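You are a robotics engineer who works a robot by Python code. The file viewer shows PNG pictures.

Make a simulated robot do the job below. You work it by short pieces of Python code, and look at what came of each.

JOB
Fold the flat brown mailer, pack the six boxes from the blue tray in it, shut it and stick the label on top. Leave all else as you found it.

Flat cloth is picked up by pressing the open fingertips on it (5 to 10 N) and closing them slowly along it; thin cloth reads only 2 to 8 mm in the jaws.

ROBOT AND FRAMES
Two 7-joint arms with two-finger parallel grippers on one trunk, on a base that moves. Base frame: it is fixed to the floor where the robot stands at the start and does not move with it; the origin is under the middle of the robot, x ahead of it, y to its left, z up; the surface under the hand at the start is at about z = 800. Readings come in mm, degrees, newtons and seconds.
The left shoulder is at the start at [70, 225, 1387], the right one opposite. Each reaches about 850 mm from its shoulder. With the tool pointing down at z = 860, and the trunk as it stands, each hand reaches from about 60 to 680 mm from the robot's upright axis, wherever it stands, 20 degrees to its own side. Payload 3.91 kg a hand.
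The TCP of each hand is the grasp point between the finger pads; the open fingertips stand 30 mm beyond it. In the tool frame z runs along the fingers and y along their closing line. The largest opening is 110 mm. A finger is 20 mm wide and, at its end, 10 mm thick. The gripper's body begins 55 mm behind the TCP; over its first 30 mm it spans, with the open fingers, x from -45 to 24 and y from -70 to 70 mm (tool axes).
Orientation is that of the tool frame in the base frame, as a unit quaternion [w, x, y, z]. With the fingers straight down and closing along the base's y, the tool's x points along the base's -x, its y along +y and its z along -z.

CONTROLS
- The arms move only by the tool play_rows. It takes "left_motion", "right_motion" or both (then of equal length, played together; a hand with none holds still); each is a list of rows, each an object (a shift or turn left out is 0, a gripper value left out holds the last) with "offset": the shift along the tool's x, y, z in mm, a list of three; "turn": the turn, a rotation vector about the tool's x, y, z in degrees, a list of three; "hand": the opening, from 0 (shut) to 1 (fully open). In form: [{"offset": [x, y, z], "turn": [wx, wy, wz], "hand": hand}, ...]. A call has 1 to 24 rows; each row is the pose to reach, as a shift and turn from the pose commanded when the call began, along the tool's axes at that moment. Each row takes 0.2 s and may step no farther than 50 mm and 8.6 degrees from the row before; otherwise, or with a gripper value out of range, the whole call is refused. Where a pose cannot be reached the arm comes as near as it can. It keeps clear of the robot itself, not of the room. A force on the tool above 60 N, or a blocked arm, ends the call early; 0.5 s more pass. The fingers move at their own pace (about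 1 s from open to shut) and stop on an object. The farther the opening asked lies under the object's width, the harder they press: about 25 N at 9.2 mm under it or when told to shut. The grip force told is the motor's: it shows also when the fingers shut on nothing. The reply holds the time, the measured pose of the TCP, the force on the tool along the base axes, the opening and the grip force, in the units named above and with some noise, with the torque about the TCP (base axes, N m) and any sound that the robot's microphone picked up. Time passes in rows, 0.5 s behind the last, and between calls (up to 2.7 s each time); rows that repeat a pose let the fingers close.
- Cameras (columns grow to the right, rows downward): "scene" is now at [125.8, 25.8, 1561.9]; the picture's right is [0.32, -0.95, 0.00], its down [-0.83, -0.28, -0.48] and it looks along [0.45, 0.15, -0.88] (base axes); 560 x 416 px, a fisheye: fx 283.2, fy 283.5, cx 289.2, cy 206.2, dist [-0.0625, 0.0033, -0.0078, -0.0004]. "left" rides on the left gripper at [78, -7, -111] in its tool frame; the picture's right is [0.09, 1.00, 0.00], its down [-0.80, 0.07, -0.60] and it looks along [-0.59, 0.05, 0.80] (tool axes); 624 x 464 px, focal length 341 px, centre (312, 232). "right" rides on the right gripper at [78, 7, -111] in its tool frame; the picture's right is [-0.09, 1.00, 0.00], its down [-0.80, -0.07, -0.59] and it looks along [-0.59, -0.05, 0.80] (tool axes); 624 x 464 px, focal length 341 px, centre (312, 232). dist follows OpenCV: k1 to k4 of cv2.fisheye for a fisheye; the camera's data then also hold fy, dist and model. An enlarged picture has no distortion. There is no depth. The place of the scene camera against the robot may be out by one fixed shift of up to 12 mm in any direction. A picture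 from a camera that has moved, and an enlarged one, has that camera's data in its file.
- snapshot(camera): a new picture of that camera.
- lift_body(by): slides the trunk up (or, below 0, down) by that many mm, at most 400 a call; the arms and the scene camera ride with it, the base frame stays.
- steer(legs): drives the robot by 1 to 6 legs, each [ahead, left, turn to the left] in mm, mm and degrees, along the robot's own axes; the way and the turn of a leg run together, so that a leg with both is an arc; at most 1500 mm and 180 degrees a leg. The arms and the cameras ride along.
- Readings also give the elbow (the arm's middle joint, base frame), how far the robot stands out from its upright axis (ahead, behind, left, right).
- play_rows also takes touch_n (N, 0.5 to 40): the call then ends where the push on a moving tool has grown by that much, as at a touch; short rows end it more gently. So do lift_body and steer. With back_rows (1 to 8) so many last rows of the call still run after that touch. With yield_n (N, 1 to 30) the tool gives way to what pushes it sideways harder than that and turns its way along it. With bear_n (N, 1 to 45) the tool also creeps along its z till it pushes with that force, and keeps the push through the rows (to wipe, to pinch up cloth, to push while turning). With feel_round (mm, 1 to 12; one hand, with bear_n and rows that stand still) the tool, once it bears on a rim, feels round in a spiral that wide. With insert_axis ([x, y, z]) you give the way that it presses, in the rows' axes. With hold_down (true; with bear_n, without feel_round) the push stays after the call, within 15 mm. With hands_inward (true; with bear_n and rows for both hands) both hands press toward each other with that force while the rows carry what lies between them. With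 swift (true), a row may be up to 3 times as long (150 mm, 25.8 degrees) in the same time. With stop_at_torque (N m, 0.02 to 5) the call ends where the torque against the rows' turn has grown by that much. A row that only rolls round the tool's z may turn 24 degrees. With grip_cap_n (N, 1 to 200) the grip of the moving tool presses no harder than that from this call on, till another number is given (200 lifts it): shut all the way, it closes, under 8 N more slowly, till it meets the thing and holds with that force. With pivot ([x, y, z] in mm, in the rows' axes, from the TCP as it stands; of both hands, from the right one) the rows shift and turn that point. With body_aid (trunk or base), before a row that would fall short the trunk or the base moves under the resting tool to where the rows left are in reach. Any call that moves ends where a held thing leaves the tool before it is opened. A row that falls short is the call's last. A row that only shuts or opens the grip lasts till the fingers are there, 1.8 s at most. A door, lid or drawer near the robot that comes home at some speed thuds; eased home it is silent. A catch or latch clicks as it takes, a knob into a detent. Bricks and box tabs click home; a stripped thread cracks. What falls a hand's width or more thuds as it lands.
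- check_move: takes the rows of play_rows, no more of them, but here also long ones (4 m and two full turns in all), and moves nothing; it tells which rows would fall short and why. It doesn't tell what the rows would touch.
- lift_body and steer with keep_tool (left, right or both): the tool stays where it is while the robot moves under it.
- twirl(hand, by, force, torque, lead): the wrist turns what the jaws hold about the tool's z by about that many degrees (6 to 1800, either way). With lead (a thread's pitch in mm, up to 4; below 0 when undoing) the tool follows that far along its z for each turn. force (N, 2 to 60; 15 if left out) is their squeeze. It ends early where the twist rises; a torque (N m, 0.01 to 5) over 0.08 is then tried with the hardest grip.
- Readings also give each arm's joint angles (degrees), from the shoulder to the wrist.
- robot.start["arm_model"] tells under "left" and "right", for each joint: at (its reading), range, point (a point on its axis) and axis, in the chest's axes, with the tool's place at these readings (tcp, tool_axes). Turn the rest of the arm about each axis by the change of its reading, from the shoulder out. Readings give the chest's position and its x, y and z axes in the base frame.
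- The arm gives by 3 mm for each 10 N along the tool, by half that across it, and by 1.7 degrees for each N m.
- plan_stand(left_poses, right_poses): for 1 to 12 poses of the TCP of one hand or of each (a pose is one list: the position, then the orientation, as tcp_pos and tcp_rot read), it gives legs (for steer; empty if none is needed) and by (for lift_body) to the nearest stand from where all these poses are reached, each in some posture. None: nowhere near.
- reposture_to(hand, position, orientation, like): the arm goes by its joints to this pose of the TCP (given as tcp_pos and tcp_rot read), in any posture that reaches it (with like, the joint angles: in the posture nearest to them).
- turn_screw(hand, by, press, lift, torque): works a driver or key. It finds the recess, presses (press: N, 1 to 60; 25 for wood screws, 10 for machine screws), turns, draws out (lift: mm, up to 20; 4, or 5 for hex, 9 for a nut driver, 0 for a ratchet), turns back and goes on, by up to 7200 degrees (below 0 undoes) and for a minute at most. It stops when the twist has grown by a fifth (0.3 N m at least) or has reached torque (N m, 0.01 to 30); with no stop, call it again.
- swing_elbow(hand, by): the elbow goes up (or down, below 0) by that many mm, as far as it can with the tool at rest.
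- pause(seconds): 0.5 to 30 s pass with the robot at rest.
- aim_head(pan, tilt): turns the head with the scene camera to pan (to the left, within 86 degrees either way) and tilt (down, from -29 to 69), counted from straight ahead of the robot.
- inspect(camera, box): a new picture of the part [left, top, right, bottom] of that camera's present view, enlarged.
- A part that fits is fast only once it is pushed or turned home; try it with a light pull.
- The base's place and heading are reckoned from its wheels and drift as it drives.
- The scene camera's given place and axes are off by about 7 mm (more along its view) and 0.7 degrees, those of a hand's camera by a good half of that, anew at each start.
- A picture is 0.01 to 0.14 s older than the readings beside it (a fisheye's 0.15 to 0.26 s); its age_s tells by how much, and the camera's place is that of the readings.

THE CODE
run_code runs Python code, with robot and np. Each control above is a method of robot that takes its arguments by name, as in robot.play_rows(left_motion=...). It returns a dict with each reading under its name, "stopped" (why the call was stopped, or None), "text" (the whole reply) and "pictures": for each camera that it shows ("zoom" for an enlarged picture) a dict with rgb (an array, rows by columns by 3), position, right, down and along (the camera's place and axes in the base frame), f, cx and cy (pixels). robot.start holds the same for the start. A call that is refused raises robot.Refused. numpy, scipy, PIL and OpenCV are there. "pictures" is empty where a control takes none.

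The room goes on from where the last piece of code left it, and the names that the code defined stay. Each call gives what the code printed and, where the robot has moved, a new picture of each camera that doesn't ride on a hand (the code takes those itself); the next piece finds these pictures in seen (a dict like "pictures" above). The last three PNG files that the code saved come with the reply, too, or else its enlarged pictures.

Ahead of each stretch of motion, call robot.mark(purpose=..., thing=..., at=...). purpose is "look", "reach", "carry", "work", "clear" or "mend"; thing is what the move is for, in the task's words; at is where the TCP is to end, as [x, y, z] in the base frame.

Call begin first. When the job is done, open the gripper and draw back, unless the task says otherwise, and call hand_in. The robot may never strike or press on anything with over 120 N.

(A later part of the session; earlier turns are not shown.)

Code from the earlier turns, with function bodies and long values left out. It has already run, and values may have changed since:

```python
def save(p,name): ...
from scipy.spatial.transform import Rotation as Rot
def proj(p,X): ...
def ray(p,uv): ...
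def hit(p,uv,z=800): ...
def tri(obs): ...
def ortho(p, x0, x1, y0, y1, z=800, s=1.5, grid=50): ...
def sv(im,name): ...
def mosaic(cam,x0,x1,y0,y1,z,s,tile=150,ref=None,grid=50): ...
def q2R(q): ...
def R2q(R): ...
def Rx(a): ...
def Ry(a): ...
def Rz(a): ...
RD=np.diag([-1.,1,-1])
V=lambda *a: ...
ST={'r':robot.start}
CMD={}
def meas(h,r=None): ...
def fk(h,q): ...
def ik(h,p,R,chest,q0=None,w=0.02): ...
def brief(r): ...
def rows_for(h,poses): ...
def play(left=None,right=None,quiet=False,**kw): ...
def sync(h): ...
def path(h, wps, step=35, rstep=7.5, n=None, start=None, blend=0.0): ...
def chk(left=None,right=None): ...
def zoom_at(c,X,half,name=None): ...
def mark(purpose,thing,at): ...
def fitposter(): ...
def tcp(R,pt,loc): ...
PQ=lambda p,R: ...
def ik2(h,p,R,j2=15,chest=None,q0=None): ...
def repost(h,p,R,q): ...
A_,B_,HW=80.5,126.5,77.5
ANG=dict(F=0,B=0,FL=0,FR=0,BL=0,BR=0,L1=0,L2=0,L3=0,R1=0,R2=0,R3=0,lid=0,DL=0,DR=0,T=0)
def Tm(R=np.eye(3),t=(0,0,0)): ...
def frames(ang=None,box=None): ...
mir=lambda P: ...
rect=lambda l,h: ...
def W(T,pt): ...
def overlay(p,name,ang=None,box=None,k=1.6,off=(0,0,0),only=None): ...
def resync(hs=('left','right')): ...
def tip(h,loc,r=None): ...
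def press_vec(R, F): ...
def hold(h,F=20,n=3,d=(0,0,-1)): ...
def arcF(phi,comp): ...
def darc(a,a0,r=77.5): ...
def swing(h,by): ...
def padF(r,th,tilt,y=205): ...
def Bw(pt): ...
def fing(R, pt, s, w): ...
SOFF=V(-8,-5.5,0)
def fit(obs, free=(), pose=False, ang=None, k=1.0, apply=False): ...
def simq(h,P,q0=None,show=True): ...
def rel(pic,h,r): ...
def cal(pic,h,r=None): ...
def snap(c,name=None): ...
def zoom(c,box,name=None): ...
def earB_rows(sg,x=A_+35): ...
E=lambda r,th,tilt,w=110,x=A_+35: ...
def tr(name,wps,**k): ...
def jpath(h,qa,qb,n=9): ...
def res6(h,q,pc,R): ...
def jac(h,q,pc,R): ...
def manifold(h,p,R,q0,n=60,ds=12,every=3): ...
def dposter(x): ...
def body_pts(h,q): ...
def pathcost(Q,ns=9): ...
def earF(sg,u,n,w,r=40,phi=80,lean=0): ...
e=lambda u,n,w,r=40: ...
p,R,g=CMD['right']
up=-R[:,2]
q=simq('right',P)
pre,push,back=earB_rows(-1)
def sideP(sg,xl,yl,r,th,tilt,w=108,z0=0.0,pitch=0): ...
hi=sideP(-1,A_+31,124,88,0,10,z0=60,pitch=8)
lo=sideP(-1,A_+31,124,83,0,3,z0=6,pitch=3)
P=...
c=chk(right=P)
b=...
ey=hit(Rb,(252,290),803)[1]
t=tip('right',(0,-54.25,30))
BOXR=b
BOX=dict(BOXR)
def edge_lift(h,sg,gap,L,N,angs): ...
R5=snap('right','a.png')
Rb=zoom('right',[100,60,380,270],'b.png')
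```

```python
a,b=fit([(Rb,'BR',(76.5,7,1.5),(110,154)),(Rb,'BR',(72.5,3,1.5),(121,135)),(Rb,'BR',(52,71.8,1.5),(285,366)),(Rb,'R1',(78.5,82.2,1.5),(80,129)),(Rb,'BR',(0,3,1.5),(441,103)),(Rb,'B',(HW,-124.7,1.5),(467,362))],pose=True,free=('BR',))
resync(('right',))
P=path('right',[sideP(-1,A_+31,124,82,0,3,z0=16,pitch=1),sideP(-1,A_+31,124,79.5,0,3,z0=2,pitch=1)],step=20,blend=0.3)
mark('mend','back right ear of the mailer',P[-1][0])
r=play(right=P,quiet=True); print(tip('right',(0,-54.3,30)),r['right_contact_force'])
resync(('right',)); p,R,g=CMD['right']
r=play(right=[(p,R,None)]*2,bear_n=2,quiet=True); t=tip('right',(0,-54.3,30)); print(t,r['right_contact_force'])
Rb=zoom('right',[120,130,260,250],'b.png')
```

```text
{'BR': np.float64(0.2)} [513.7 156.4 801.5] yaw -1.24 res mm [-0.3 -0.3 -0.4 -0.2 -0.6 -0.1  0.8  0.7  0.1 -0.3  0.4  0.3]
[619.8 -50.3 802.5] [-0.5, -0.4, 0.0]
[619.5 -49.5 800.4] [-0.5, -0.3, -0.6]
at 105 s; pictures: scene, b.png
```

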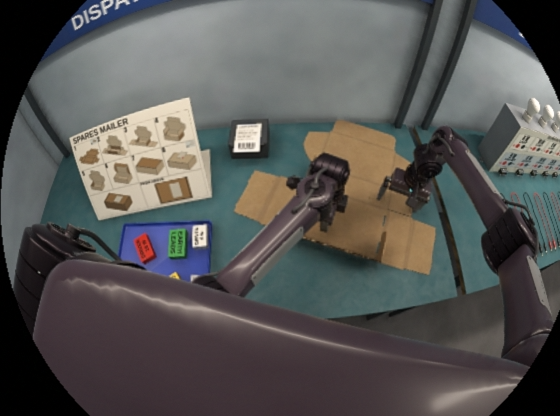

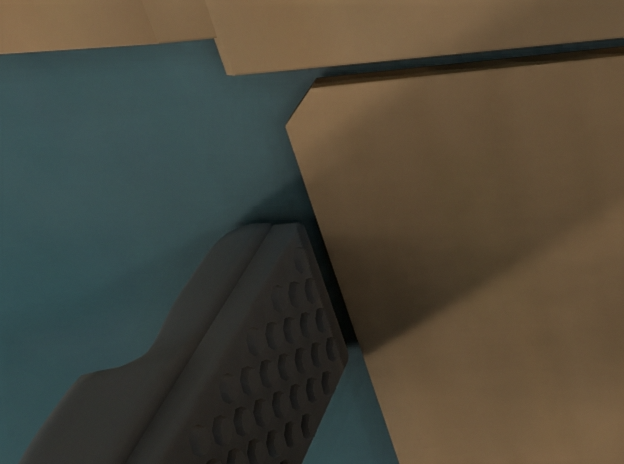

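```python
def lift2(h,sg,gap,L,N,angs,dz0=-0.3):
    resync((h,)); p,R,g=CMD[h]; inw=-sg*(Rz(BOX['yaw'])@V(0,1,0)); t0=tip(h,(0,sg*ST['r'][h+'_gripper_width']/2,30))+inw*gap
    P=[(p+inw*(gap+1)+V(0,0,dz0),R,None)]
    for a in angs:
        dx,dz=darc(a,0,L); P.append((p+inw*(dx+gap+0.35*N)+V(0,0,dz+dz0),R,None))
    r=play(**{h:P},bear_n=N,insert_axis=[float(x) for x in R.T@inw])
    t=tip(h,(0,sg*r[h+'_gripper_width']/2,30)); d=t-t0; print('pad',t,'in',d@inw,'up',d[2],'expected in',L-np.sqrt(L*L-d[2]**2))
    return r
mark('work','back right ear of the mailer',meas('right')[0]+V(0,12,36))
r=lift2('right',-1,2.5,76.5,8,(0,0,0,1.5,4,7.5,12,17,22,27,30))
R5=snap('right','a.png'); Rb=zoom('right',[100,60,380,270],'b.png')
```

```text
t=107.4 stopped=None
 l p=[501.9 195.3 833.1] dp=[-0.8  1.   8.8] dR=[ 0.5 -0.1  0. ] F=[-6.4, 5.1, 26.6] T=[0.36, 0.27, 0.05] w=50.4 g=0.0 q=[10, -8, -21, 81, 12, -91, -81] el=[164, 330, 1028]
 r p=[620.7  15.9 872.5] dp=[ 0.4 -3.   1.6] dR=[-0.4 -0.1  0.3] F=[-0.4, -4.8, 1.6] T=[-0.24, 0.01, -0.03] w=109.5 g=1.9 q=[63, 14, -69, 40, -76, -25, 109] el=[366, -124, 1192]
  > right joints allow a turn about the tool's z of: [220.0, -330.0]
pad [620.  -37.4 840. ] in 9.565512906782304 up 39.57714630718499 expected in 11.0332184220144
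at 107 s; pictures: scene, a.png, b.png
```

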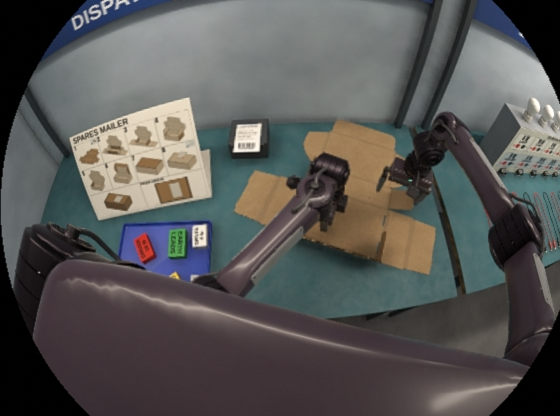

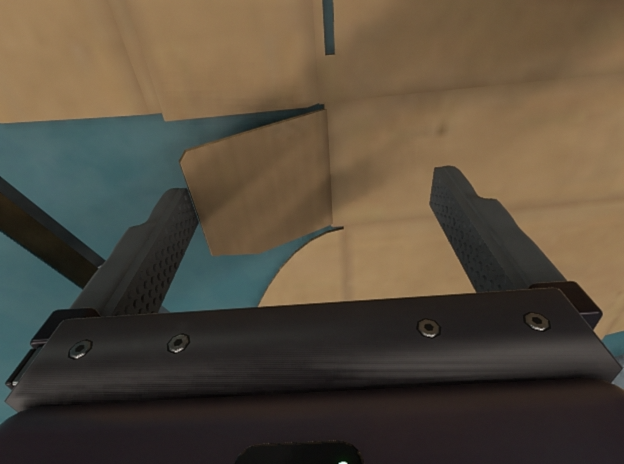

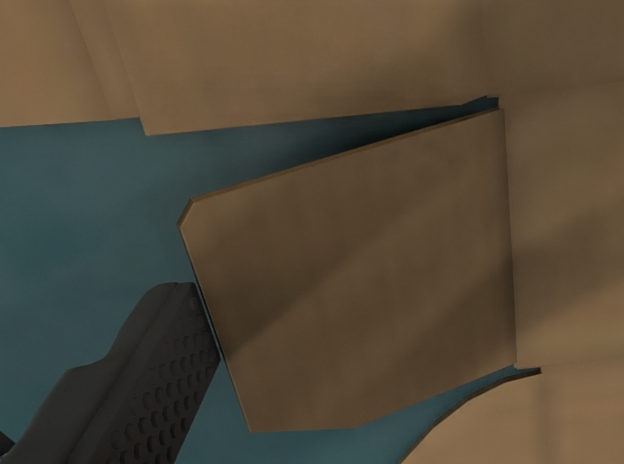

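```python
BOX=dict(c=V(513.6,156.4,801.5),yaw=-1.3); BOXR=dict(BOX)
CMD['right'][0]=meas('right')[0]; CMD['right'][2]=108/110
E=lambda r,th,tilt,w=108,pitch=0: sideP(-1,A_+33,124,r,th,tilt,w,pitch=pitch)
pre=[E(85,24,5,pitch=2),E(86,12,8,pitch=3),E(83,2.5,10,pitch=4)]
push=[E(*a) for a in[(77,2.5,11,108,4),(72.5,5,12,108,4),(72,13,15,108,5),(71.5,22,18,108,6),(69,34,21,108,7),(65,48,22,100,8),(62,64,22,88,9),(60,81,22,76,10),(58,99,22,64,11),(58,117,20,54,12),(58,135,18,50,13),(58,151,15,50,14),(58,162,12,50,14),(58,167,10,50,14)]]
back=[E(58,152,12,50,14),E(61,128,14,50,14),E(70,104,14,50,14),E(88,92,12,50,12)]
c=chk(right=pre+push+back); simq('right',pre+push+back)
```

```text
every row is in reach
1 [623.   3. 871.] [ 63.  16. -68.  41. -74. -23. 107.] 0.0 [ 357. -137. 1190.]
2 [622.  -5. 857.] [ 60.  18. -67.  42. -71. -20. 104.] 0.0 [ 349. -150. 1182.]
3 [621.  -5. 845.] [ 59.  19. -67.  43. -68. -19. 102.] 0.0 [ 344. -154. 1175.]
4 [621.   0. 845.] [ 58.  19. -67.  43. -67. -18. 102.] 0.0 [ 344. -153. 1174.]
5 [622.   4. 849.] [ 58.  19. -66.  43. -68. -18. 103.] 0.0 [ 344. -155. 1174.]
6 [621.   4. 861.] [ 57.  23. -64.  48. -68. -17. 104.] 0.0 [ 337. -170. 1173.]
7 [621.   6. 874.] [ 56.  25. -62.  53. -68. -15. 105.] 0.0 [ 331. -184. 1172.]
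8 [620.  12. 888.] [ 55.  27. -60.  57. -68. -14. 106.] 0.0 [ 325. -193. 1170.]
9 [620.  22. 897.] [ 55.  28. -59.  60. -67. -15. 108.] 0.0 [ 323. -196. 1169.]
10 [620.  32. 903.] [ 54.  27. -59.  62. -67. -16. 110.] 0.0 [ 322. -195. 1168.]
11 [619.  45. 904.] [ 54.  27. -59.  63. -66. -17. 111.] 0.0 [ 322. -192. 1165.]
12 [619.  58. 900.] [ 53.  26. -59.  64. -64. -19. 111.] 0.0 [ 322. -187. 1161.]
13 [619.  72. 892.] [ 53.  24. -61.  63. -62. -22. 112.] 0.0 [ 325. -177. 1158.]
14 [619.  86. 880.] [ 53.  21. -63.  62. -60. -25. 112.] 0.0 [ 328. -165. 1155.]
15 [619.  97. 867.] [ 53.  19. -65.  60. -58. -28. 112.] 0.0 [ 331. -151. 1152.]
16 [619. 104. 856.] [ 54.  16. -67.  57. -57. -30. 112.] 0.0 [ 335. -136. 1152.]
17 [619. 106. 850.] [ 54.  14. -68.  55. -57. -31. 112.] 0.0 [ 338. -127. 1153.]
18 [619. 100. 865.] [ 54.  17. -66.  59. -59. -30. 113.] 0.0 [ 335. -141. 1154.]
19 [618.  85. 886.] [ 54.  21. -64.  63. -62. -29. 114.] 0.0 [ 331. -162. 1158.]
20 [618.  64. 906.] [ 55.  24. -62.  67. -65. -28. 116.] 0.0 [ 328. -180. 1165.]
21 [619.  51. 925.] [ 58.  24. -61.  67. -71. -28. 118.] 0.0 [ 336. -180. 1177.]
at 107 s; pictures: scene
```

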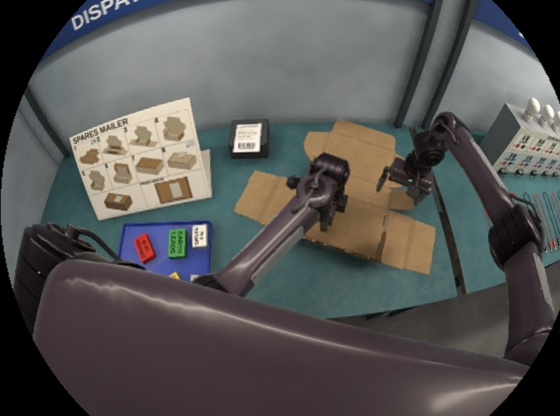

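```python
mark('work','back right ear of the mailer',push[-1][0])
r=play(right=pre,quiet=True); print('pad',tip('right',(0,-54,30)),r['right_contact_force'])
Rb=zoom('right',[100,60,380,270],'b.png')
resync(('right',))
r=play(right=push); print('pad',tip('right',(0,-25,30)))
R5=snap('right','a.png')
```

```text
pad [621.6 -53.1 804. ] [-0.1, -0.5, -0.5]
t=112.2 stopped=None
 l p=[501.9 195.3 833.1] dp=[-0.8  1.   8.8] dR=[ 0.3 -0.   0. ] F=[-5.8, 3.2, 26.0] T=[0.3, 0.24, 0.02] w=50.4 g=0.1 q=[10, -8, -21, 80, 12, -91, -81] el=[164, 330, 1028]
 r p=[619.2 110.4 851.1] dp=[0.5 4.3 1.1] dR=[-0.2  0.   0.3] F=[0.0, -0.2, 0.5] T=[0.01, 0.02, 0.01] w=50.3 g=0.0 q=[54, 14, -66, 56, -58, -33, 111] el=[339, -125, 1147]
  > right joints allow a turn about the tool's z of: [140.0, -340.0]
pad [626.1  90.6 818.1]
at 112 s; pictures: scene, b.png, a.png
```

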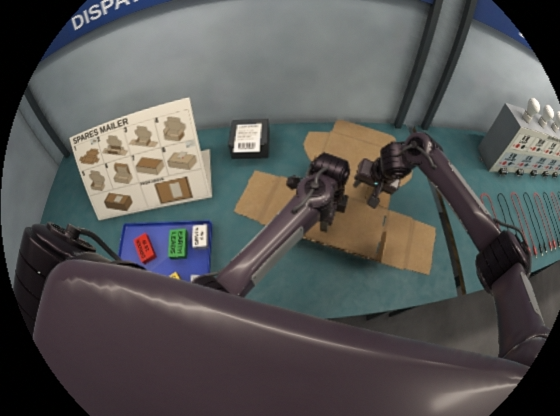

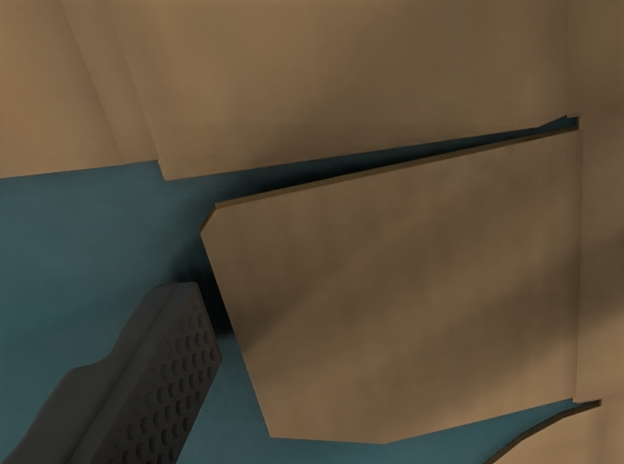

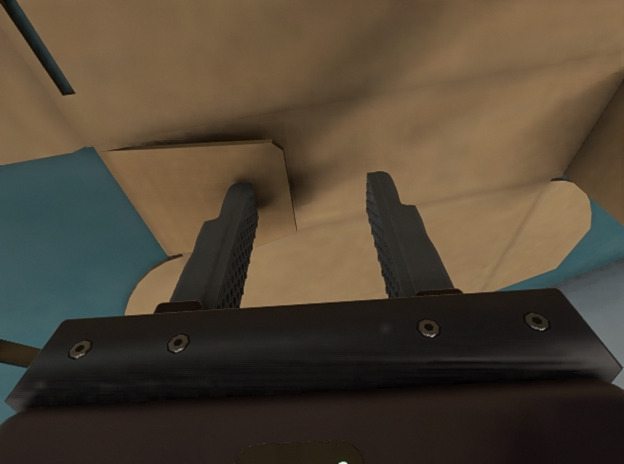

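```python
resync(('right',)); CMD['right'][2]=50/110
YI=205.0; LI=81.5
back=[E(58,152,12,50,14),E(62,128,14,50,14),E(74,106,14,52,14),E(94,94,12,62,12)]
hi=sideP(-1,8,YI,LI+4,0,6,z0=75,pitch=5); lo=sideP(-1,0,YI,LI+5,0,3,z0=3,pitch=0.5)
P=back+path('right',[sideP(-1,A_+5,124,60,0,10,w=85,z0=104,pitch=10),hi,lo],start=back[-1],step=30,blend=0.8)
c=chk(right=P); print(len(P))
if 'every row' in c['text']:
    mark('reach','right side wall of the mailer',lo[0])
    r=play(right=P)
    R5=snap('right'); overlay(R5,'a.png',ang=dict(FR=90,BR=90)); Rb=zoom('right',[100,100,300,280],'b.png')
    print('pad',tip('right',(0,-r['right_gripper_width']/2,30)))
    Z=zoom('scene',[300,150,440,290]); overlay(Z,'c.png',ang=dict(FR=90,BR=90),off=SOFF)
```

```text
every row is in reach
13
t=115.9 stopped=None
 l p=[502.  195.2 833.1] dp=[-0.7  0.9  8.8] dR=[0.4 0.  0. ] F=[-6.7, 4.8, 28.9] T=[0.34, 0.25, 0.07] w=50.4 g=0.1 q=[10, -8, -21, 80, 12, -91, -81] el=[162, 332, 1033]
 r p=[508.8 -85.2 837.2] dp=[ 0.9 -2.5 -0.2] dR=[ 0.3 -0.3  0.2] F=[-0.1, 0.1, 0.7] T=[0.0, 0.0, -0.01] w=105.6 g=0.0 q=[54, 44, -77, 78, -69, -19, 119] el=[284, -258, 1186]
  > right joints allow a turn about the tool's z of: [60.0, -320.0]
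pad [ 508.2 -136.2  804.2]
at 116 s; pictures: scene, a.png, b.png, c.png
```

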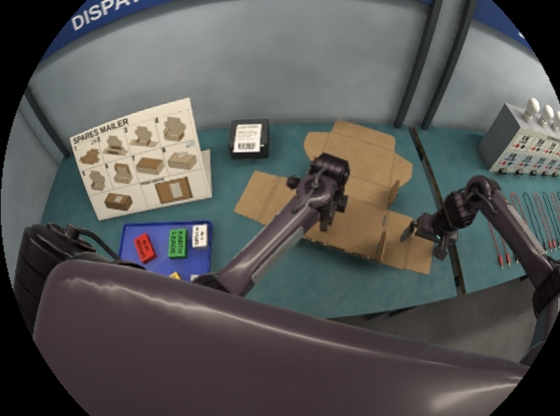

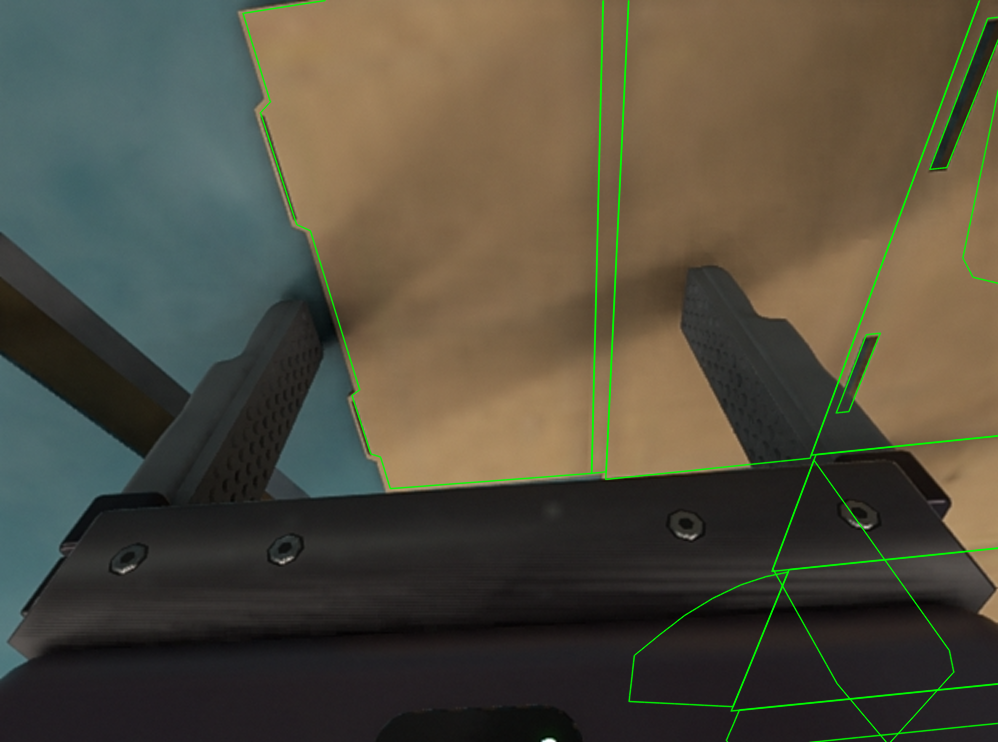

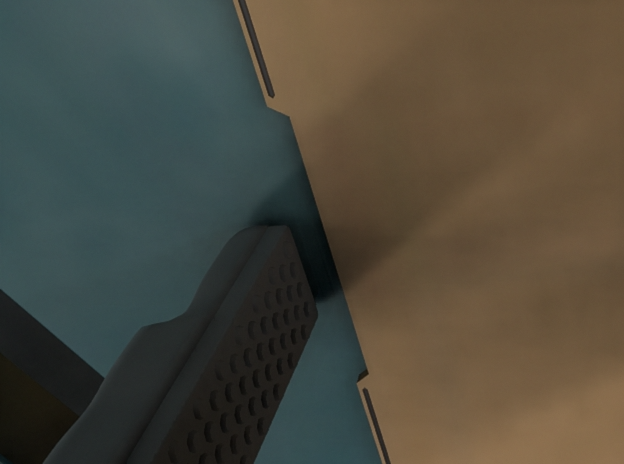

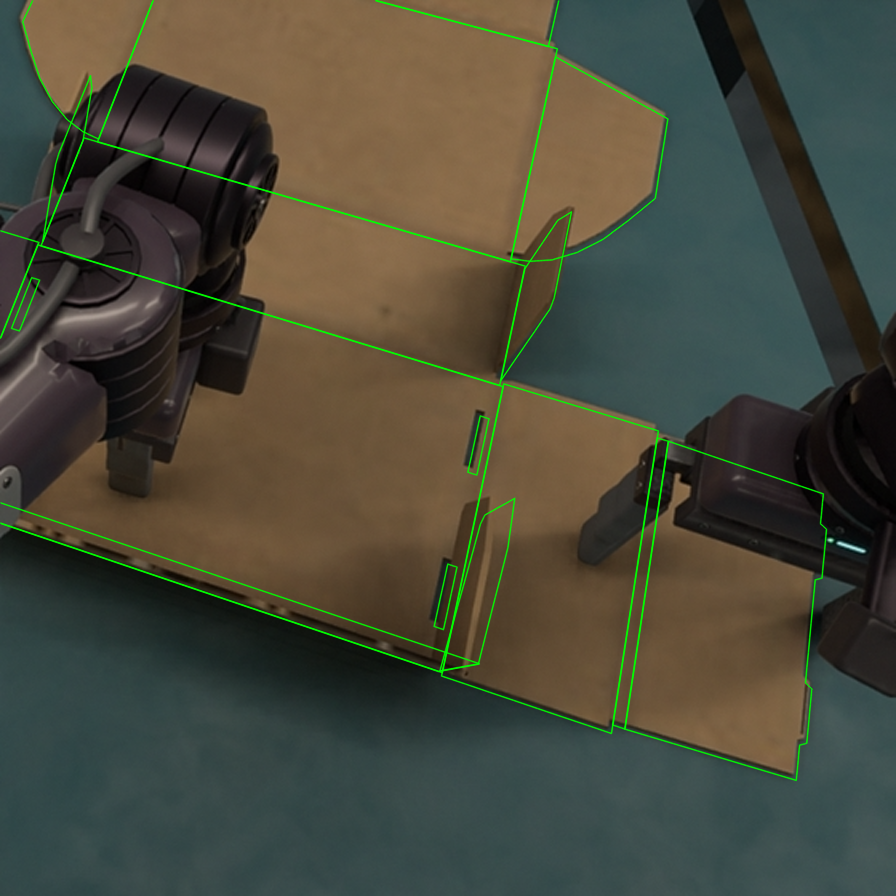

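```python
a,b=fit([(Z,'F',(HW,124.7,0),(466,675)),(Z,'FR',(76.5,-59.5,0),(489,520)),(Z,'BR',(76.5,59.5,0),(571,209)),(Z,'base',(59.5,-118.5,1.5),(476,411)),(Z,'R1',(78.5,-82.2,1.5),(611,728)),(Z,'R3',(76,-75,1.5),(797,774))],free=('F','FR','BR'),pose=True,ang=dict(FR=95,BR=90),k=1.6)
ANG.update(F=a['F'],FR=a['FR'],BR=a['BR'])
resync(('right',)); p,R,g=CMD['right']
r=play(right=[(p+V(0,1.5,-2),R,None),(p+V(0,3,-2.5),R,None),(p+V(0,3,-2.5),R,None)],bear_n=2,quiet=True); w=r['right_gripper_width']; t=tip('right',(0,-w/2,30)); print(t,r['right_contact_force'],w)
Rb=zoom('right',[120,130,260,250],'b.png')
```

```text
{'F': np.float64(66.0), 'FR': np.float64(96.3), 'BR': np.float64(88.0)} [513.6 158.3 801.5] yaw -0.95 res mm [ 1.3  5.1  1.2 -6.2 -0.1  0.5  0.1  0.2 -0.9  0.2 -1.5  0.1]
[ 508.4 -134.3  801.9] [0.1, -1.8, 3.3] 106.0
at 117 s; pictures: scene, b.png
```

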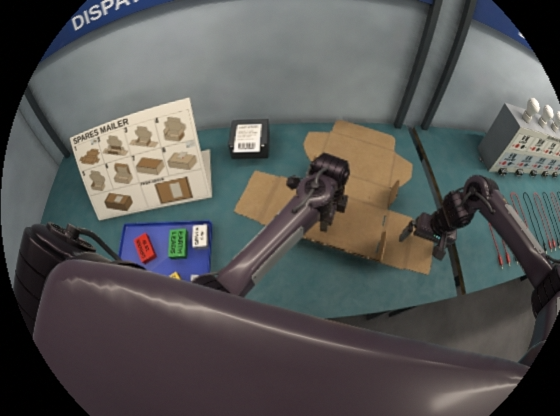

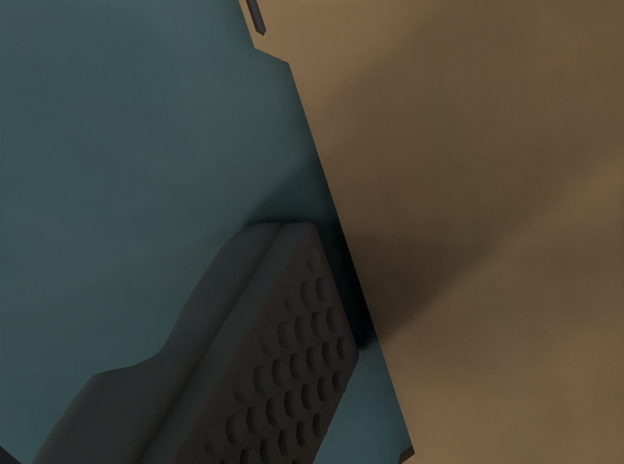

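```python
print(r['right_torque'])
mark('work','right inner wall of the mailer',meas('right')[0]+V(0,24,55))
r=lift2('right',-1,3.3,81.5,12,(0,0,0,1.5,4,7.5,12,17,22,27,32,37,42,45),dz0=0)
R5=snap('right','a.png'); Z=zoom('scene',[340,200,440,290],'b.png')
```

```text
[-0.26, 0.03, -0.02]
t=120.2 stopped=None
 l p=[502.  195.3 833.1] dp=[-0.7  1.   8.8] dR=[0.4 0.  0. ] F=[-5.8, 4.4, 27.1] T=[0.32, 0.24, 0.02] w=50.4 g=0.1 q=[10, -8, -21, 80, 12, -91, -81] el=[162, 332, 1030]
 r p=[509.3 -46.3 888.9] dp=[-0.5  5.2 -3.3] dR=[ 0.3 -0.3  0.2] F=[-0.1, 0.0, -0.9] T=[0.04, 0.01, 0.0] w=105.9 g=0.1 q=[58, 42, -74, 85, -78, -21, 128] el=[301, -254, 1196]
  > right joints allow a turn about the tool's z of: [40.0, -320.0]
pad [508.7 -97.4 855.9] in 33.542902182926014 up 53.99531234393248 expected in 20.452835898125684
at 120 s; pictures: scene, a.png, b.png
```

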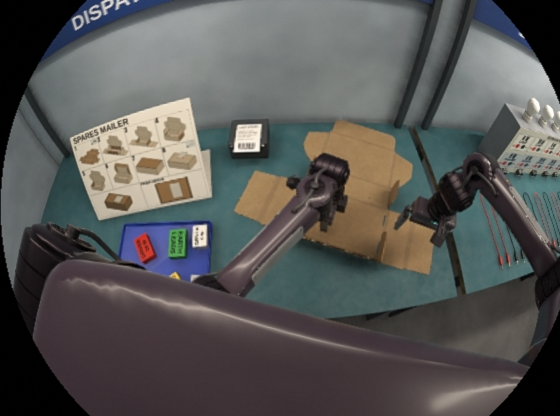

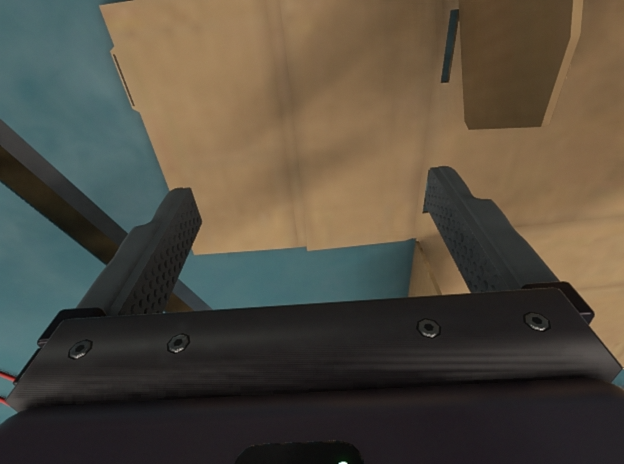

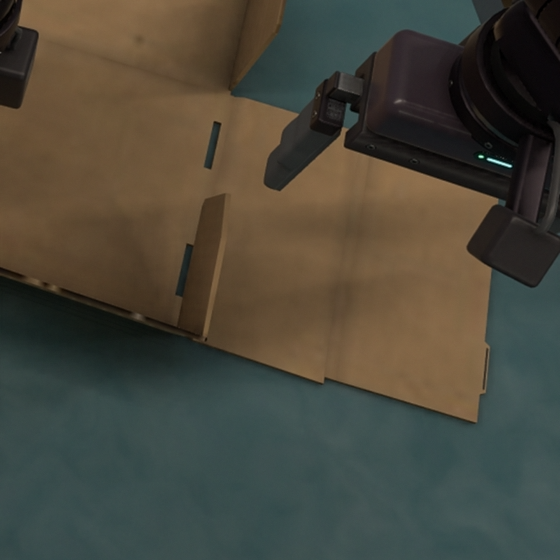

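```python
Ra=zoom('right',[80,0,240,130],'a.png'); Rb=zoom('right',[170,200,450,290],'b.png'); Rc=zoom('right',[400,0,600,150],'c.png')
```

```text
at 120 s; pictures: a.png, b.png, c.png
```

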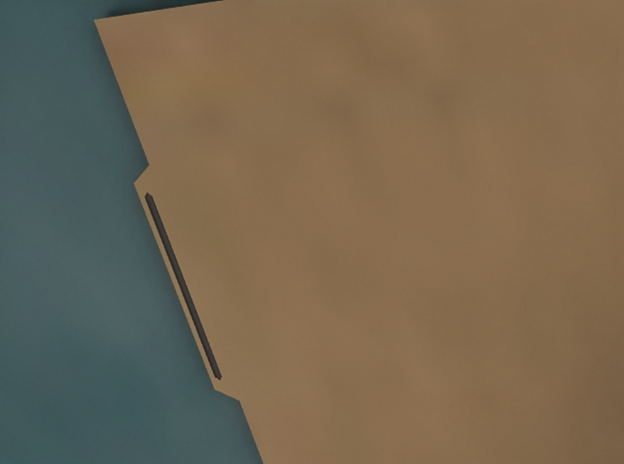

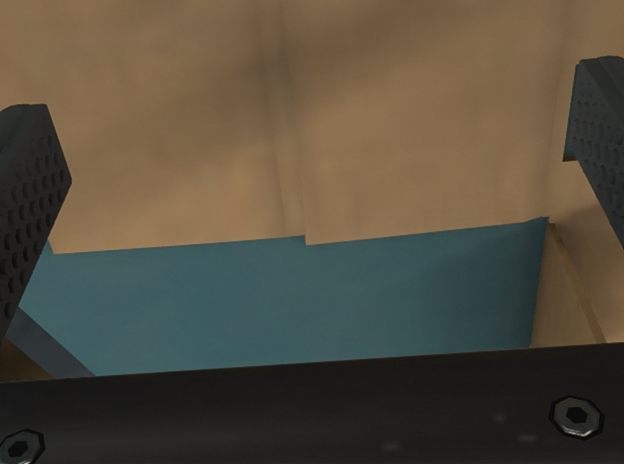

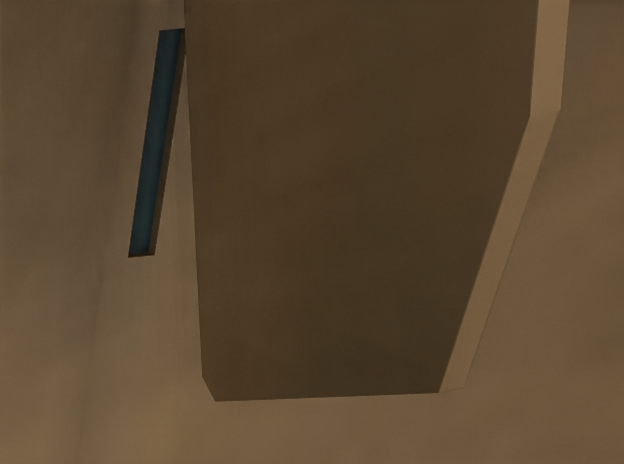

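```python
ob=[(Ra,'R3',(76,-75,1.5),(94,20)),(Ra,'R3',(76,-58,1.5),(149,165)),(Ra,'R3',(76,-27,1.5),(240,401)),(Rb,'R3',(76,75,1.5),(54,254)),(Rb,'R1',(78.5,82.2,1.5),(307,244)),
(Rc,'base',(-59.5,-123,1.5),(160,30)),(Rc,'base',(-26,-123,1.5),(128,257)),(Rc,'base',(-26,-118.5,1.5),(155,255)),(Rb,'base',(59.5,-123,1.5),(563,161))]
a,b=fit(ob,free=('R1','R2'),pose=True)
a,b=fit(ob+[(Rc,'FR',(76.5,-7,-1.5),(216,401)),(Rc,'FR',(76.5,-59.5,-1.5),(439,392)),(Rc,'FR',(52,-71.8,-1.5),(530,117))],free=('R1','R2','F','FR'),pose=True)
print(W(frames(a,b)['R3'],(76,0,0)))
```

```text
{'R1': np.float64(-1.2), 'R2': np.float64(0.9)} [512.4 154.6 801.5] yaw -1.37 res mm [-0.5  0.1 -0.   0.8 -0.4 -0.4 -0.  -0.7 -0.2 -0.   0.3 -0.4  0.4  0.1
  0.2 -0.   0.4  1. ]
{'R1': np.float64(-1.2), 'R2': np.float64(0.9), 'F': np.float64(68.8), 'FR': np.float64(95.1)} [512.3 154.5 801.5] yaw -1.35 res mm [-0.5  0.1 -0.   0.8 -0.4 -0.4  0.  -0.7 -0.2 -0.   0.3 -0.4  0.4  0.
  0.2 -0.1  0.4  1.  -0.1  0.2  0.2  0.3 -0.  -0.2]
[ 505.6 -131.9  799.5]
at 120 s; pictures: none, as the robot has not moved
```

```python
ANG.update(F=69,FR=95)
resync(('right',)); CMD['right'][2]=108/110
S=lambda r,th,tilt,w=106,z0=0,pitch=0.5,x=8: sideP(-1,x,YI,r,th,tilt,w,z0,pitch)[:2]+(None,)
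P=path('right',[S(LI+5,0,3,z0=24),S(LI+3.5,0,3,z0=2.5)],step=22,blend=0.3)
mark('mend','right inner wall of the mailer',P[-1][0])
r=play(right=P,quiet=True); print(tip('right',(0,-53,30)),r['right_contact_force'])
resync(('right',)); p,R,g=CMD['right']
r=play(right=[(p+V(0,0,-1),R,None)]*3,bear_n=2,quiet=True); w=r['right_gripper_width']; t=tip('right',(0,-w/2,30)); print(t,r['right_contact_force'],r['right_torque'],w)
Rb=zoom('right',[120,130,260,250],'b.png')
```

```text
[ 516.2 -133.5  803.9] [-0.5, 0.8, 1.0]
[ 516.1 -133.   802.1] [0.7, 0.0, -0.4] [-0.03, 0.0, 0.02] 105.9
at 122 s; pictures: scene, b.png
```

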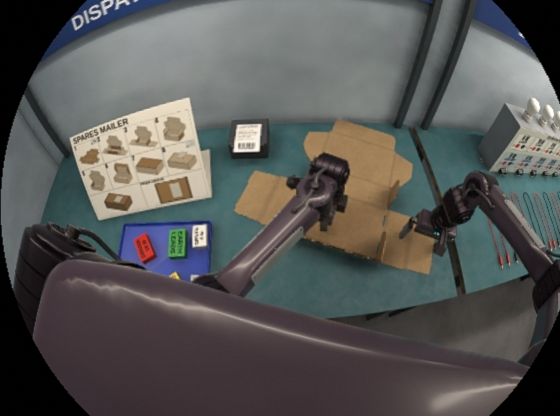

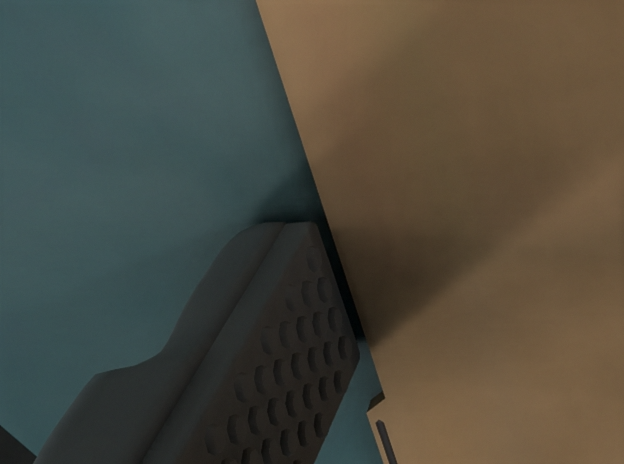

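```python
def lift3(h,sg,gap,L,N,angs,dz0=-0.4,comp=5.0):
    resync((h,)); p,R,g=CMD[h]; inw=-sg*(Rz(BOX['yaw'])@V(0,1,0)); w=ST['r'][h+'_gripper_width']; loc=V(0,sg*w/2,30)
    t0=p+R@loc+inw*gap+V(0,0,dz0); P=[(t0+inw*1-R@loc,R,None)]
    for a in angs:
        ar=np.radians(a); dx=L-(L-comp)*np.cos(ar); dz=(L-comp*0.6)*np.sin(ar); z=L*np.sin(ar); hc=5.55+min(1,z/10)
        tl=np.degrees(np.arcsin((hc-z)/w)) if z<hc else -np.degrees(np.arcsin((z-hc)/(w+10)))
        Ri=Rot.from_rotvec(Rz(BOX['yaw'])@V(1,0,0)*np.radians(-sg*(tl-3))).as_matrix()@R
        P.append((t0+inw*dx+V(0,0,dz)-Ri@loc,Ri,None))
    c=chk(**{h:P}); assert 'every row' in c['text']
    r=play(**{h:P},bear_n=N,insert_axis=[float(x) for x in R.T@inw])
    t=tip(h,(0,sg*r[h+'_gripper_width']/2,30)); d=t-t0; print('pad',t,'in',d@inw,'up',d[2],'expected in',L-np.sqrt(L*L-d[2]**2),'inner',tip(h,(0,-sg*(w/2+10),30)))
    return r
mark('work','right inner wall of the mailer',meas('right')[0]+V(0,36,26))
r=lift3('right',-1,1.8,81.5,13,(0,0,0,1.5,3.5,6,9,12.5,16,20,24,28,32,36,40,43,46))
R5=snap('right','a.png'); Z=zoom('scene',[340,200,440,290],'b.png')
```

```text
every row is in reach
t=126.5 stopped=None
 l p=[502.  195.2 833.1] dp=[-0.7  0.9  8.8] dR=[ 0.5 -0.1  0. ] F=[-6.5, 5.4, 30.7] T=[0.34, 0.25, -0.01] w=50.4 g=0.0 q=[10, -8, -21, 80, 12, -91, -81] el=[163, 330, 1028]
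 r p=[518.  -22.3 858.4] dp=[ 0.3 19.9 -2.9] dR=[-0.6 -0.3  0.1] F=[0.5, -6.3, 6.0] T=[-0.07, 0.02, 0.04] w=108.4 g=0.0 q=[74, 12, -110, 63, -85, -19, 149] el=[380, -111, 1228]
  > right joints allow a turn about the tool's z of: [20.0, -330.0]
pad [516.9 -84.2 856.6] in 47.09809253281995 up 54.716611127660826 expected in 21.098489532923573 inner [519.4  19.9 802.9]
at 127 s; pictures: scene, a.png, b.png
```

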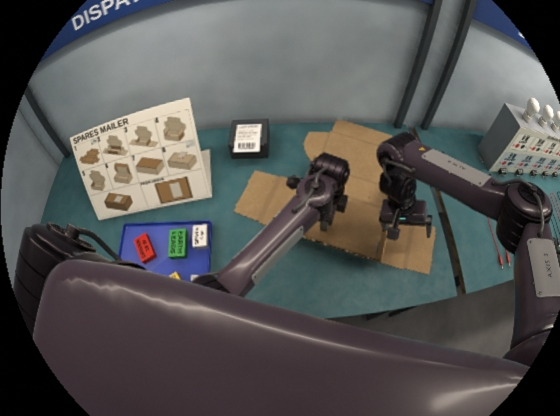

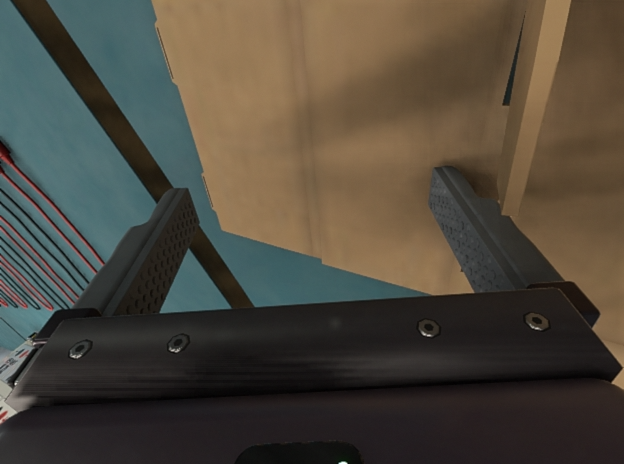

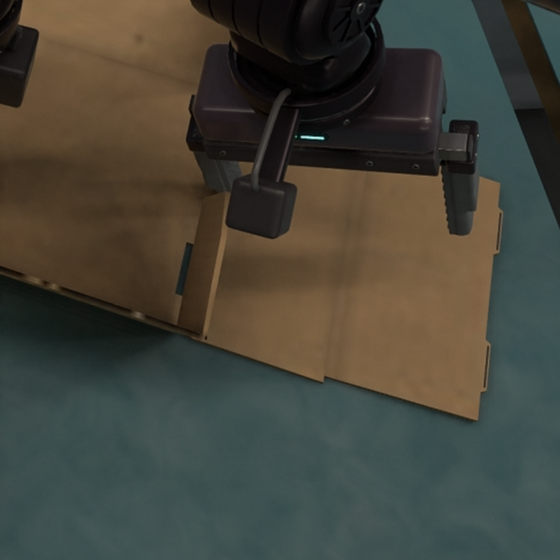

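```python
resync(('right',)); p,R,g=CMD['right']
P=[(p+V(0,-4,5),R,1.0)]
P+=path('right',[S(LI+4,0,-8,w=110,z0=32,x=0),S(LI+5,0,3,w=110,z0=14,x=0),S(LI+4,0,3,w=110,z0=2.5,x=0)],step=24,blend=0.4,start=P[0])
c=chk(right=P)
mark('mend','right inner wall of the mailer',P[-1][0])
r=play(right=P,quiet=True); print(tip('right',(0,-55,30)),r['right_contact_force'])
resync(('right',)); p,R,g=CMD['right']
r=play(right=[(p+V(0,0,-1.5),R,None)]*4,bear_n=2.5); w=r['right_gripper_width']; t=tip('right',(0,-w/2,30)); print(t,w)
Rb=zoom('right',[120,130,260,250],'b.png'); R5=snap('right','a.png')
```

```text
every row is in reach
[ 507.  -131.5  802.2] [-0.5, 0.2, 0.4]
t=129.2 stopped=None
 l p=[502.  195.2 833.1] dp=[-0.7  0.9  8.8] dR=[0.4 0.  0. ] F=[-5.7, 4.5, 28.0] T=[0.34, 0.26, 0.02] w=50.4 g=0.4 q=[10, -8, -21, 80, 12, -91, -81] el=[162, 330, 1030]
 r p=[507.4 -78.2 833.2] dp=[-0.2  0.  -0.4] dR=[-0.2  0.2  0.3] F=[1.2, 0.3, 2.9] T=[-0.18, 0.03, 0.04] w=109.8 g=0.2 q=[74, 41, -108, 81, -57, -6, 130] el=[319, -254, 1243]
  > left_mean force: [-5.93, 3.93, 26.6]
  > right_mean force: [0.31, -0.29, 3.21]
  > right joints allow a turn about the tool's z of: [50.0, -320.0]
[ 506.6 -131.6  800.6] 109.8
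at 129 s; pictures: scene, b.png, a.png
```

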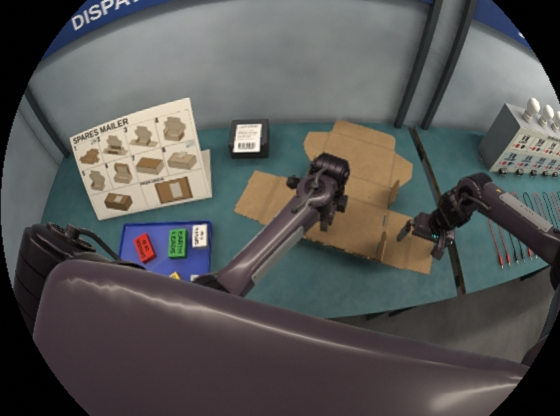

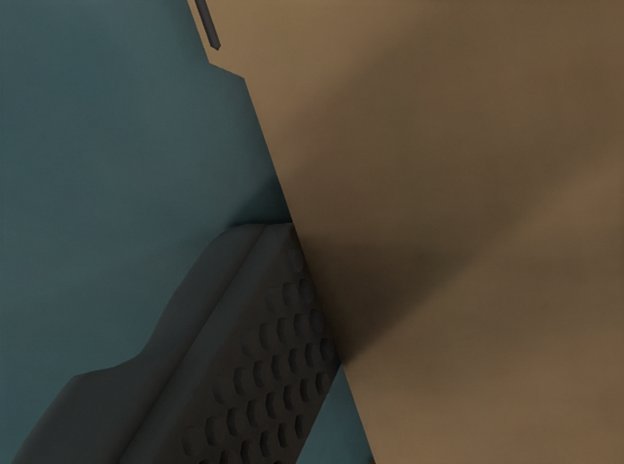

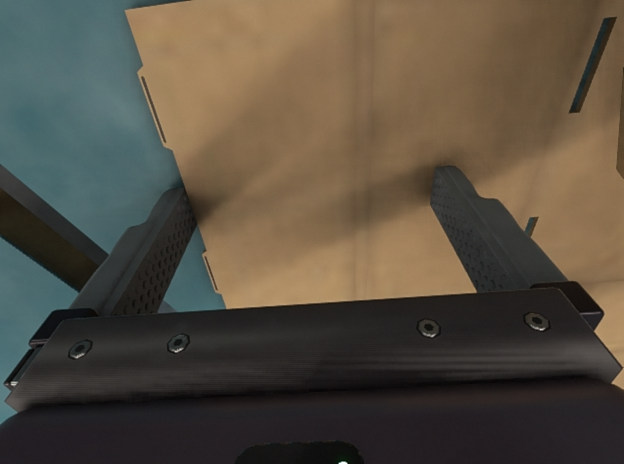

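```python
resync(('right',)); p,R,g=CMD['right']; inw=Rz(BOX['yaw'])@V(0,1,0); tE=tip('right',(0,-55,30))
P=[(p+inw*dy+V(0,0,dz),R,None) for dy,dz in((2,0),(3.5,0),(3.5,0),(3.5,0),(3.5,1.5),(3.6,4),(3.8,8),(4.3,13),(5.2,18),(5.6,20))]
mark('work','right side wall of the mailer',P[-1][0])
r=play(right=P,bear_n=9,hold_down=True,insert_axis=[float(x) for x in R.T@inw])
print(tip('right',(0,-r['right_gripper_width']/2,30))-tE)
Rb=zoom('right',[120,130,260,250],'b.png'); R5=snap('right','a.png'); Z=zoom('scene',[340,200,440,290],'c.png')
```

```text
t=131.6 stopped=None
 l p=[502.1 195.1 833.1] dp=[-0.6  0.8  8.8] dR=[0.5 0.  0. ] F=[-6.9, 5.9, 27.4] T=[0.35, 0.26, 0.03] w=50.4 g=0.2 q=[10, -8, -21, 80, 12, -91, -81] el=[162, 330, 1030]
 r p=[507.5 -75.4 852.3] dp=[-0.  -2.8 -0.9] dR=[-0.7  0.1  0.5] F=[1.3, -8.7, 0.9] T=[-0.34, -0.06, 0.02] w=109.8 g=0.7 q=[75, 42, -107, 84, -60, -7, 132] el=[318, -258, 1254]
  > right joints allow a turn about the tool's z of: [50.0, -320.0]
[ 0.4  2.6 19.5]
at 132 s; pictures: scene, b.png, a.png, c.png
```

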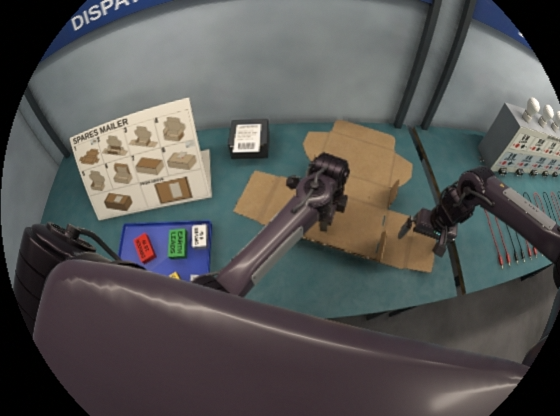

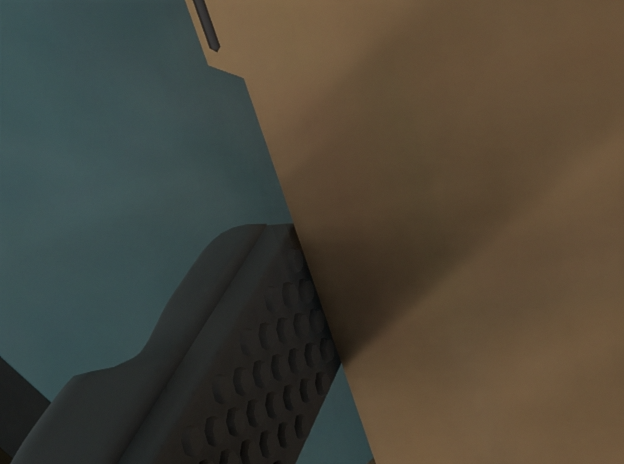

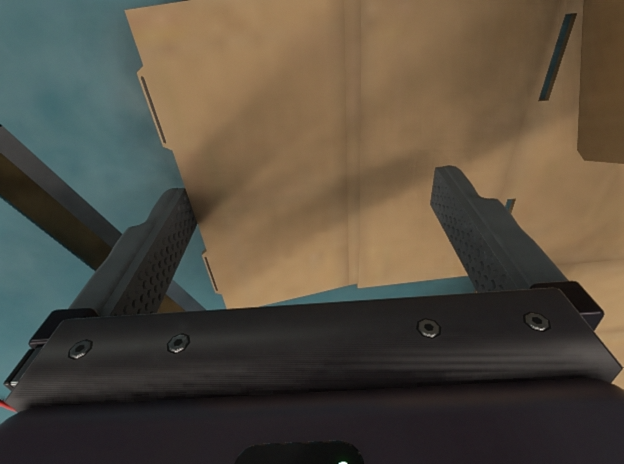

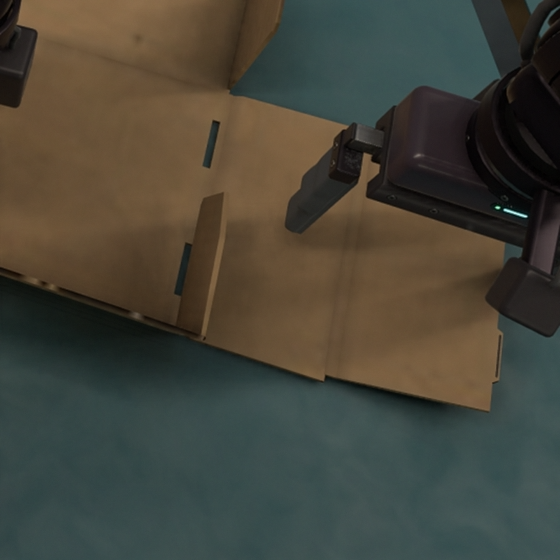

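```python
def stage(h,sg,L,a0,a1,n,N,tl0,tl1):
    p,Rm=meas(h); R=CMD[h][1]; CMD[h][0]=p; inw=-sg*(Rz(BOX['yaw'])@V(0,1,0)); loc=V(0,sg*55,30); t0=p+R@loc; P=[]
    for s in np.linspace(0,1,n+1):
        dx,dz=darc(a0+(a1-a0)*s,a0,L)
        Ri=Rot.from_rotvec(Rz(BOX['yaw'])@V(1,0,0)*np.radians(-sg*(tl1-tl0)*s)).as_matrix()@R
        P.append((t0+inw*dx+V(0,0,dz)-Ri@loc,Ri,None))
    r=play(**{h:P},bear_n=N,hold_down=True,insert_axis=[float(x) for x in R.T@inw]); CMD[h][1]=P[-1][1]
    d=tip(h,loc)-tE; F=np.array(r[h+'_contact_force']); a=np.arcsin(d[2]/L); Fi=-F@inw
    print('in',d@inw,'up',d[2],'expected in',L-L*np.cos(a),'ang',np.degrees(a),'Ft',Fi*np.sin(a)-F[2]*np.cos(a),'N',Fi*np.cos(a)+F[2]*np.sin(a))
    return r
r=stage('right',-1,81.5,13.9,32,7,13,3,-3)
Rb=zoom('right',[120,130,260,250],'b.png'); R5=snap('right','a.png'); Z=zoom('scene',[340,200,440,290],'c.png')
```

```text
t=133.7 stopped=None
 l p=[502.1 195.2 833.1] dp=[-0.6  0.9  8.8] dR=[0.5 0.  0. ] F=[-6.6, 4.7, 27.3] T=[0.38, 0.25, 0.0] w=50.4 g=0.5 q=[10, -8, -21, 80, 12, -91, -81] el=[162, 330, 1030]
 r p=[508.3 -61.  871.7] dp=[0.5 1.3 1.5] dR=[-1.1 -0.3  0.1] F=[1.0, -7.6, 2.9] T=[-0.37, -0.04, 0.03] w=109.8 g=0.6 q=[78, 38, -107, 85, -68, -11, 139] el=[340, -236, 1259]
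  > right joints allow a turn about the tool's z of: [40.0, -330.0]
in 13.699010459440883 up 45.13740763996873 expected in 13.640848579257252 ang 33.63038760114816 Ft 1.7808639891490388 N 7.913567432772044
at 134 s; pictures: scene, b.png, a.png, c.png
```

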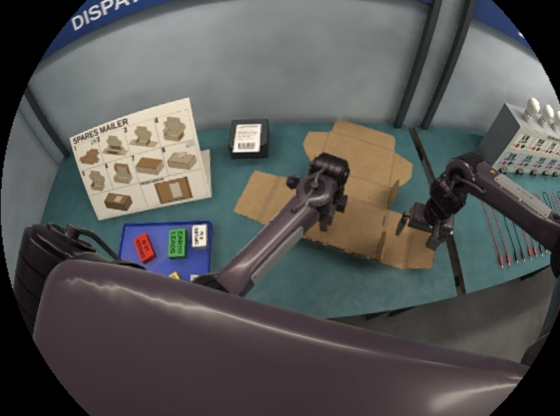

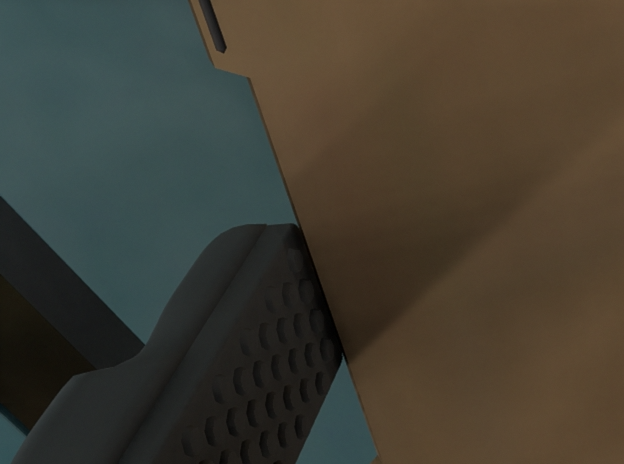

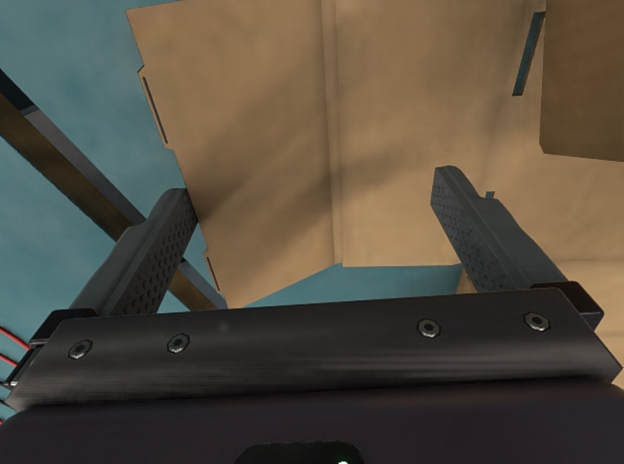

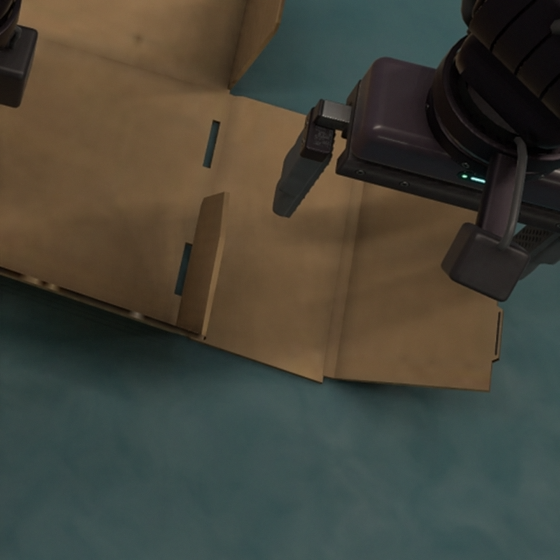

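```python
r=stage('right',-1,81.5,33.6,50,6,12,-3,-13)
Rb=zoom('right',[120,130,260,250],'b.png'); R5=snap('right','a.png'); Z=zoom('scene',[375,250,425,285],'c.png')
```

```text
t=135.6 stopped=None
 l p=[502.1 195.2 833.1] dp=[-0.6  0.9  8.8] dR=[ 0.5 -0.1  0. ] F=[-5.9, 4.5, 26.6] T=[0.29, 0.22, 0.04] w=50.4 g=0.2 q=[10, -8, -21, 80, 12, -91, -81] el=[162, 330, 1030]
 r p=[508.9 -41.3 879.6] dp=[0.2 0.4 0.8] dR=[-0.7  0.1  0.2] F=[0.5, -4.3, 3.5] T=[-0.26, -0.05, 0.06] w=109.8 g=0.3 q=[78, 28, -108, 81, -77, -15, 146] el=[365, -194, 1256]
  > right joints allow a turn about the tool's z of: [30.0, -330.0]
in 29.89009388911377 up 62.84834086361445 expected in 29.612274566223945 ang 50.45684627928797 Ft 1.0780164021754142 N 5.428716405252185
at 136 s; pictures: scene, b.png, a.png, c.png
```

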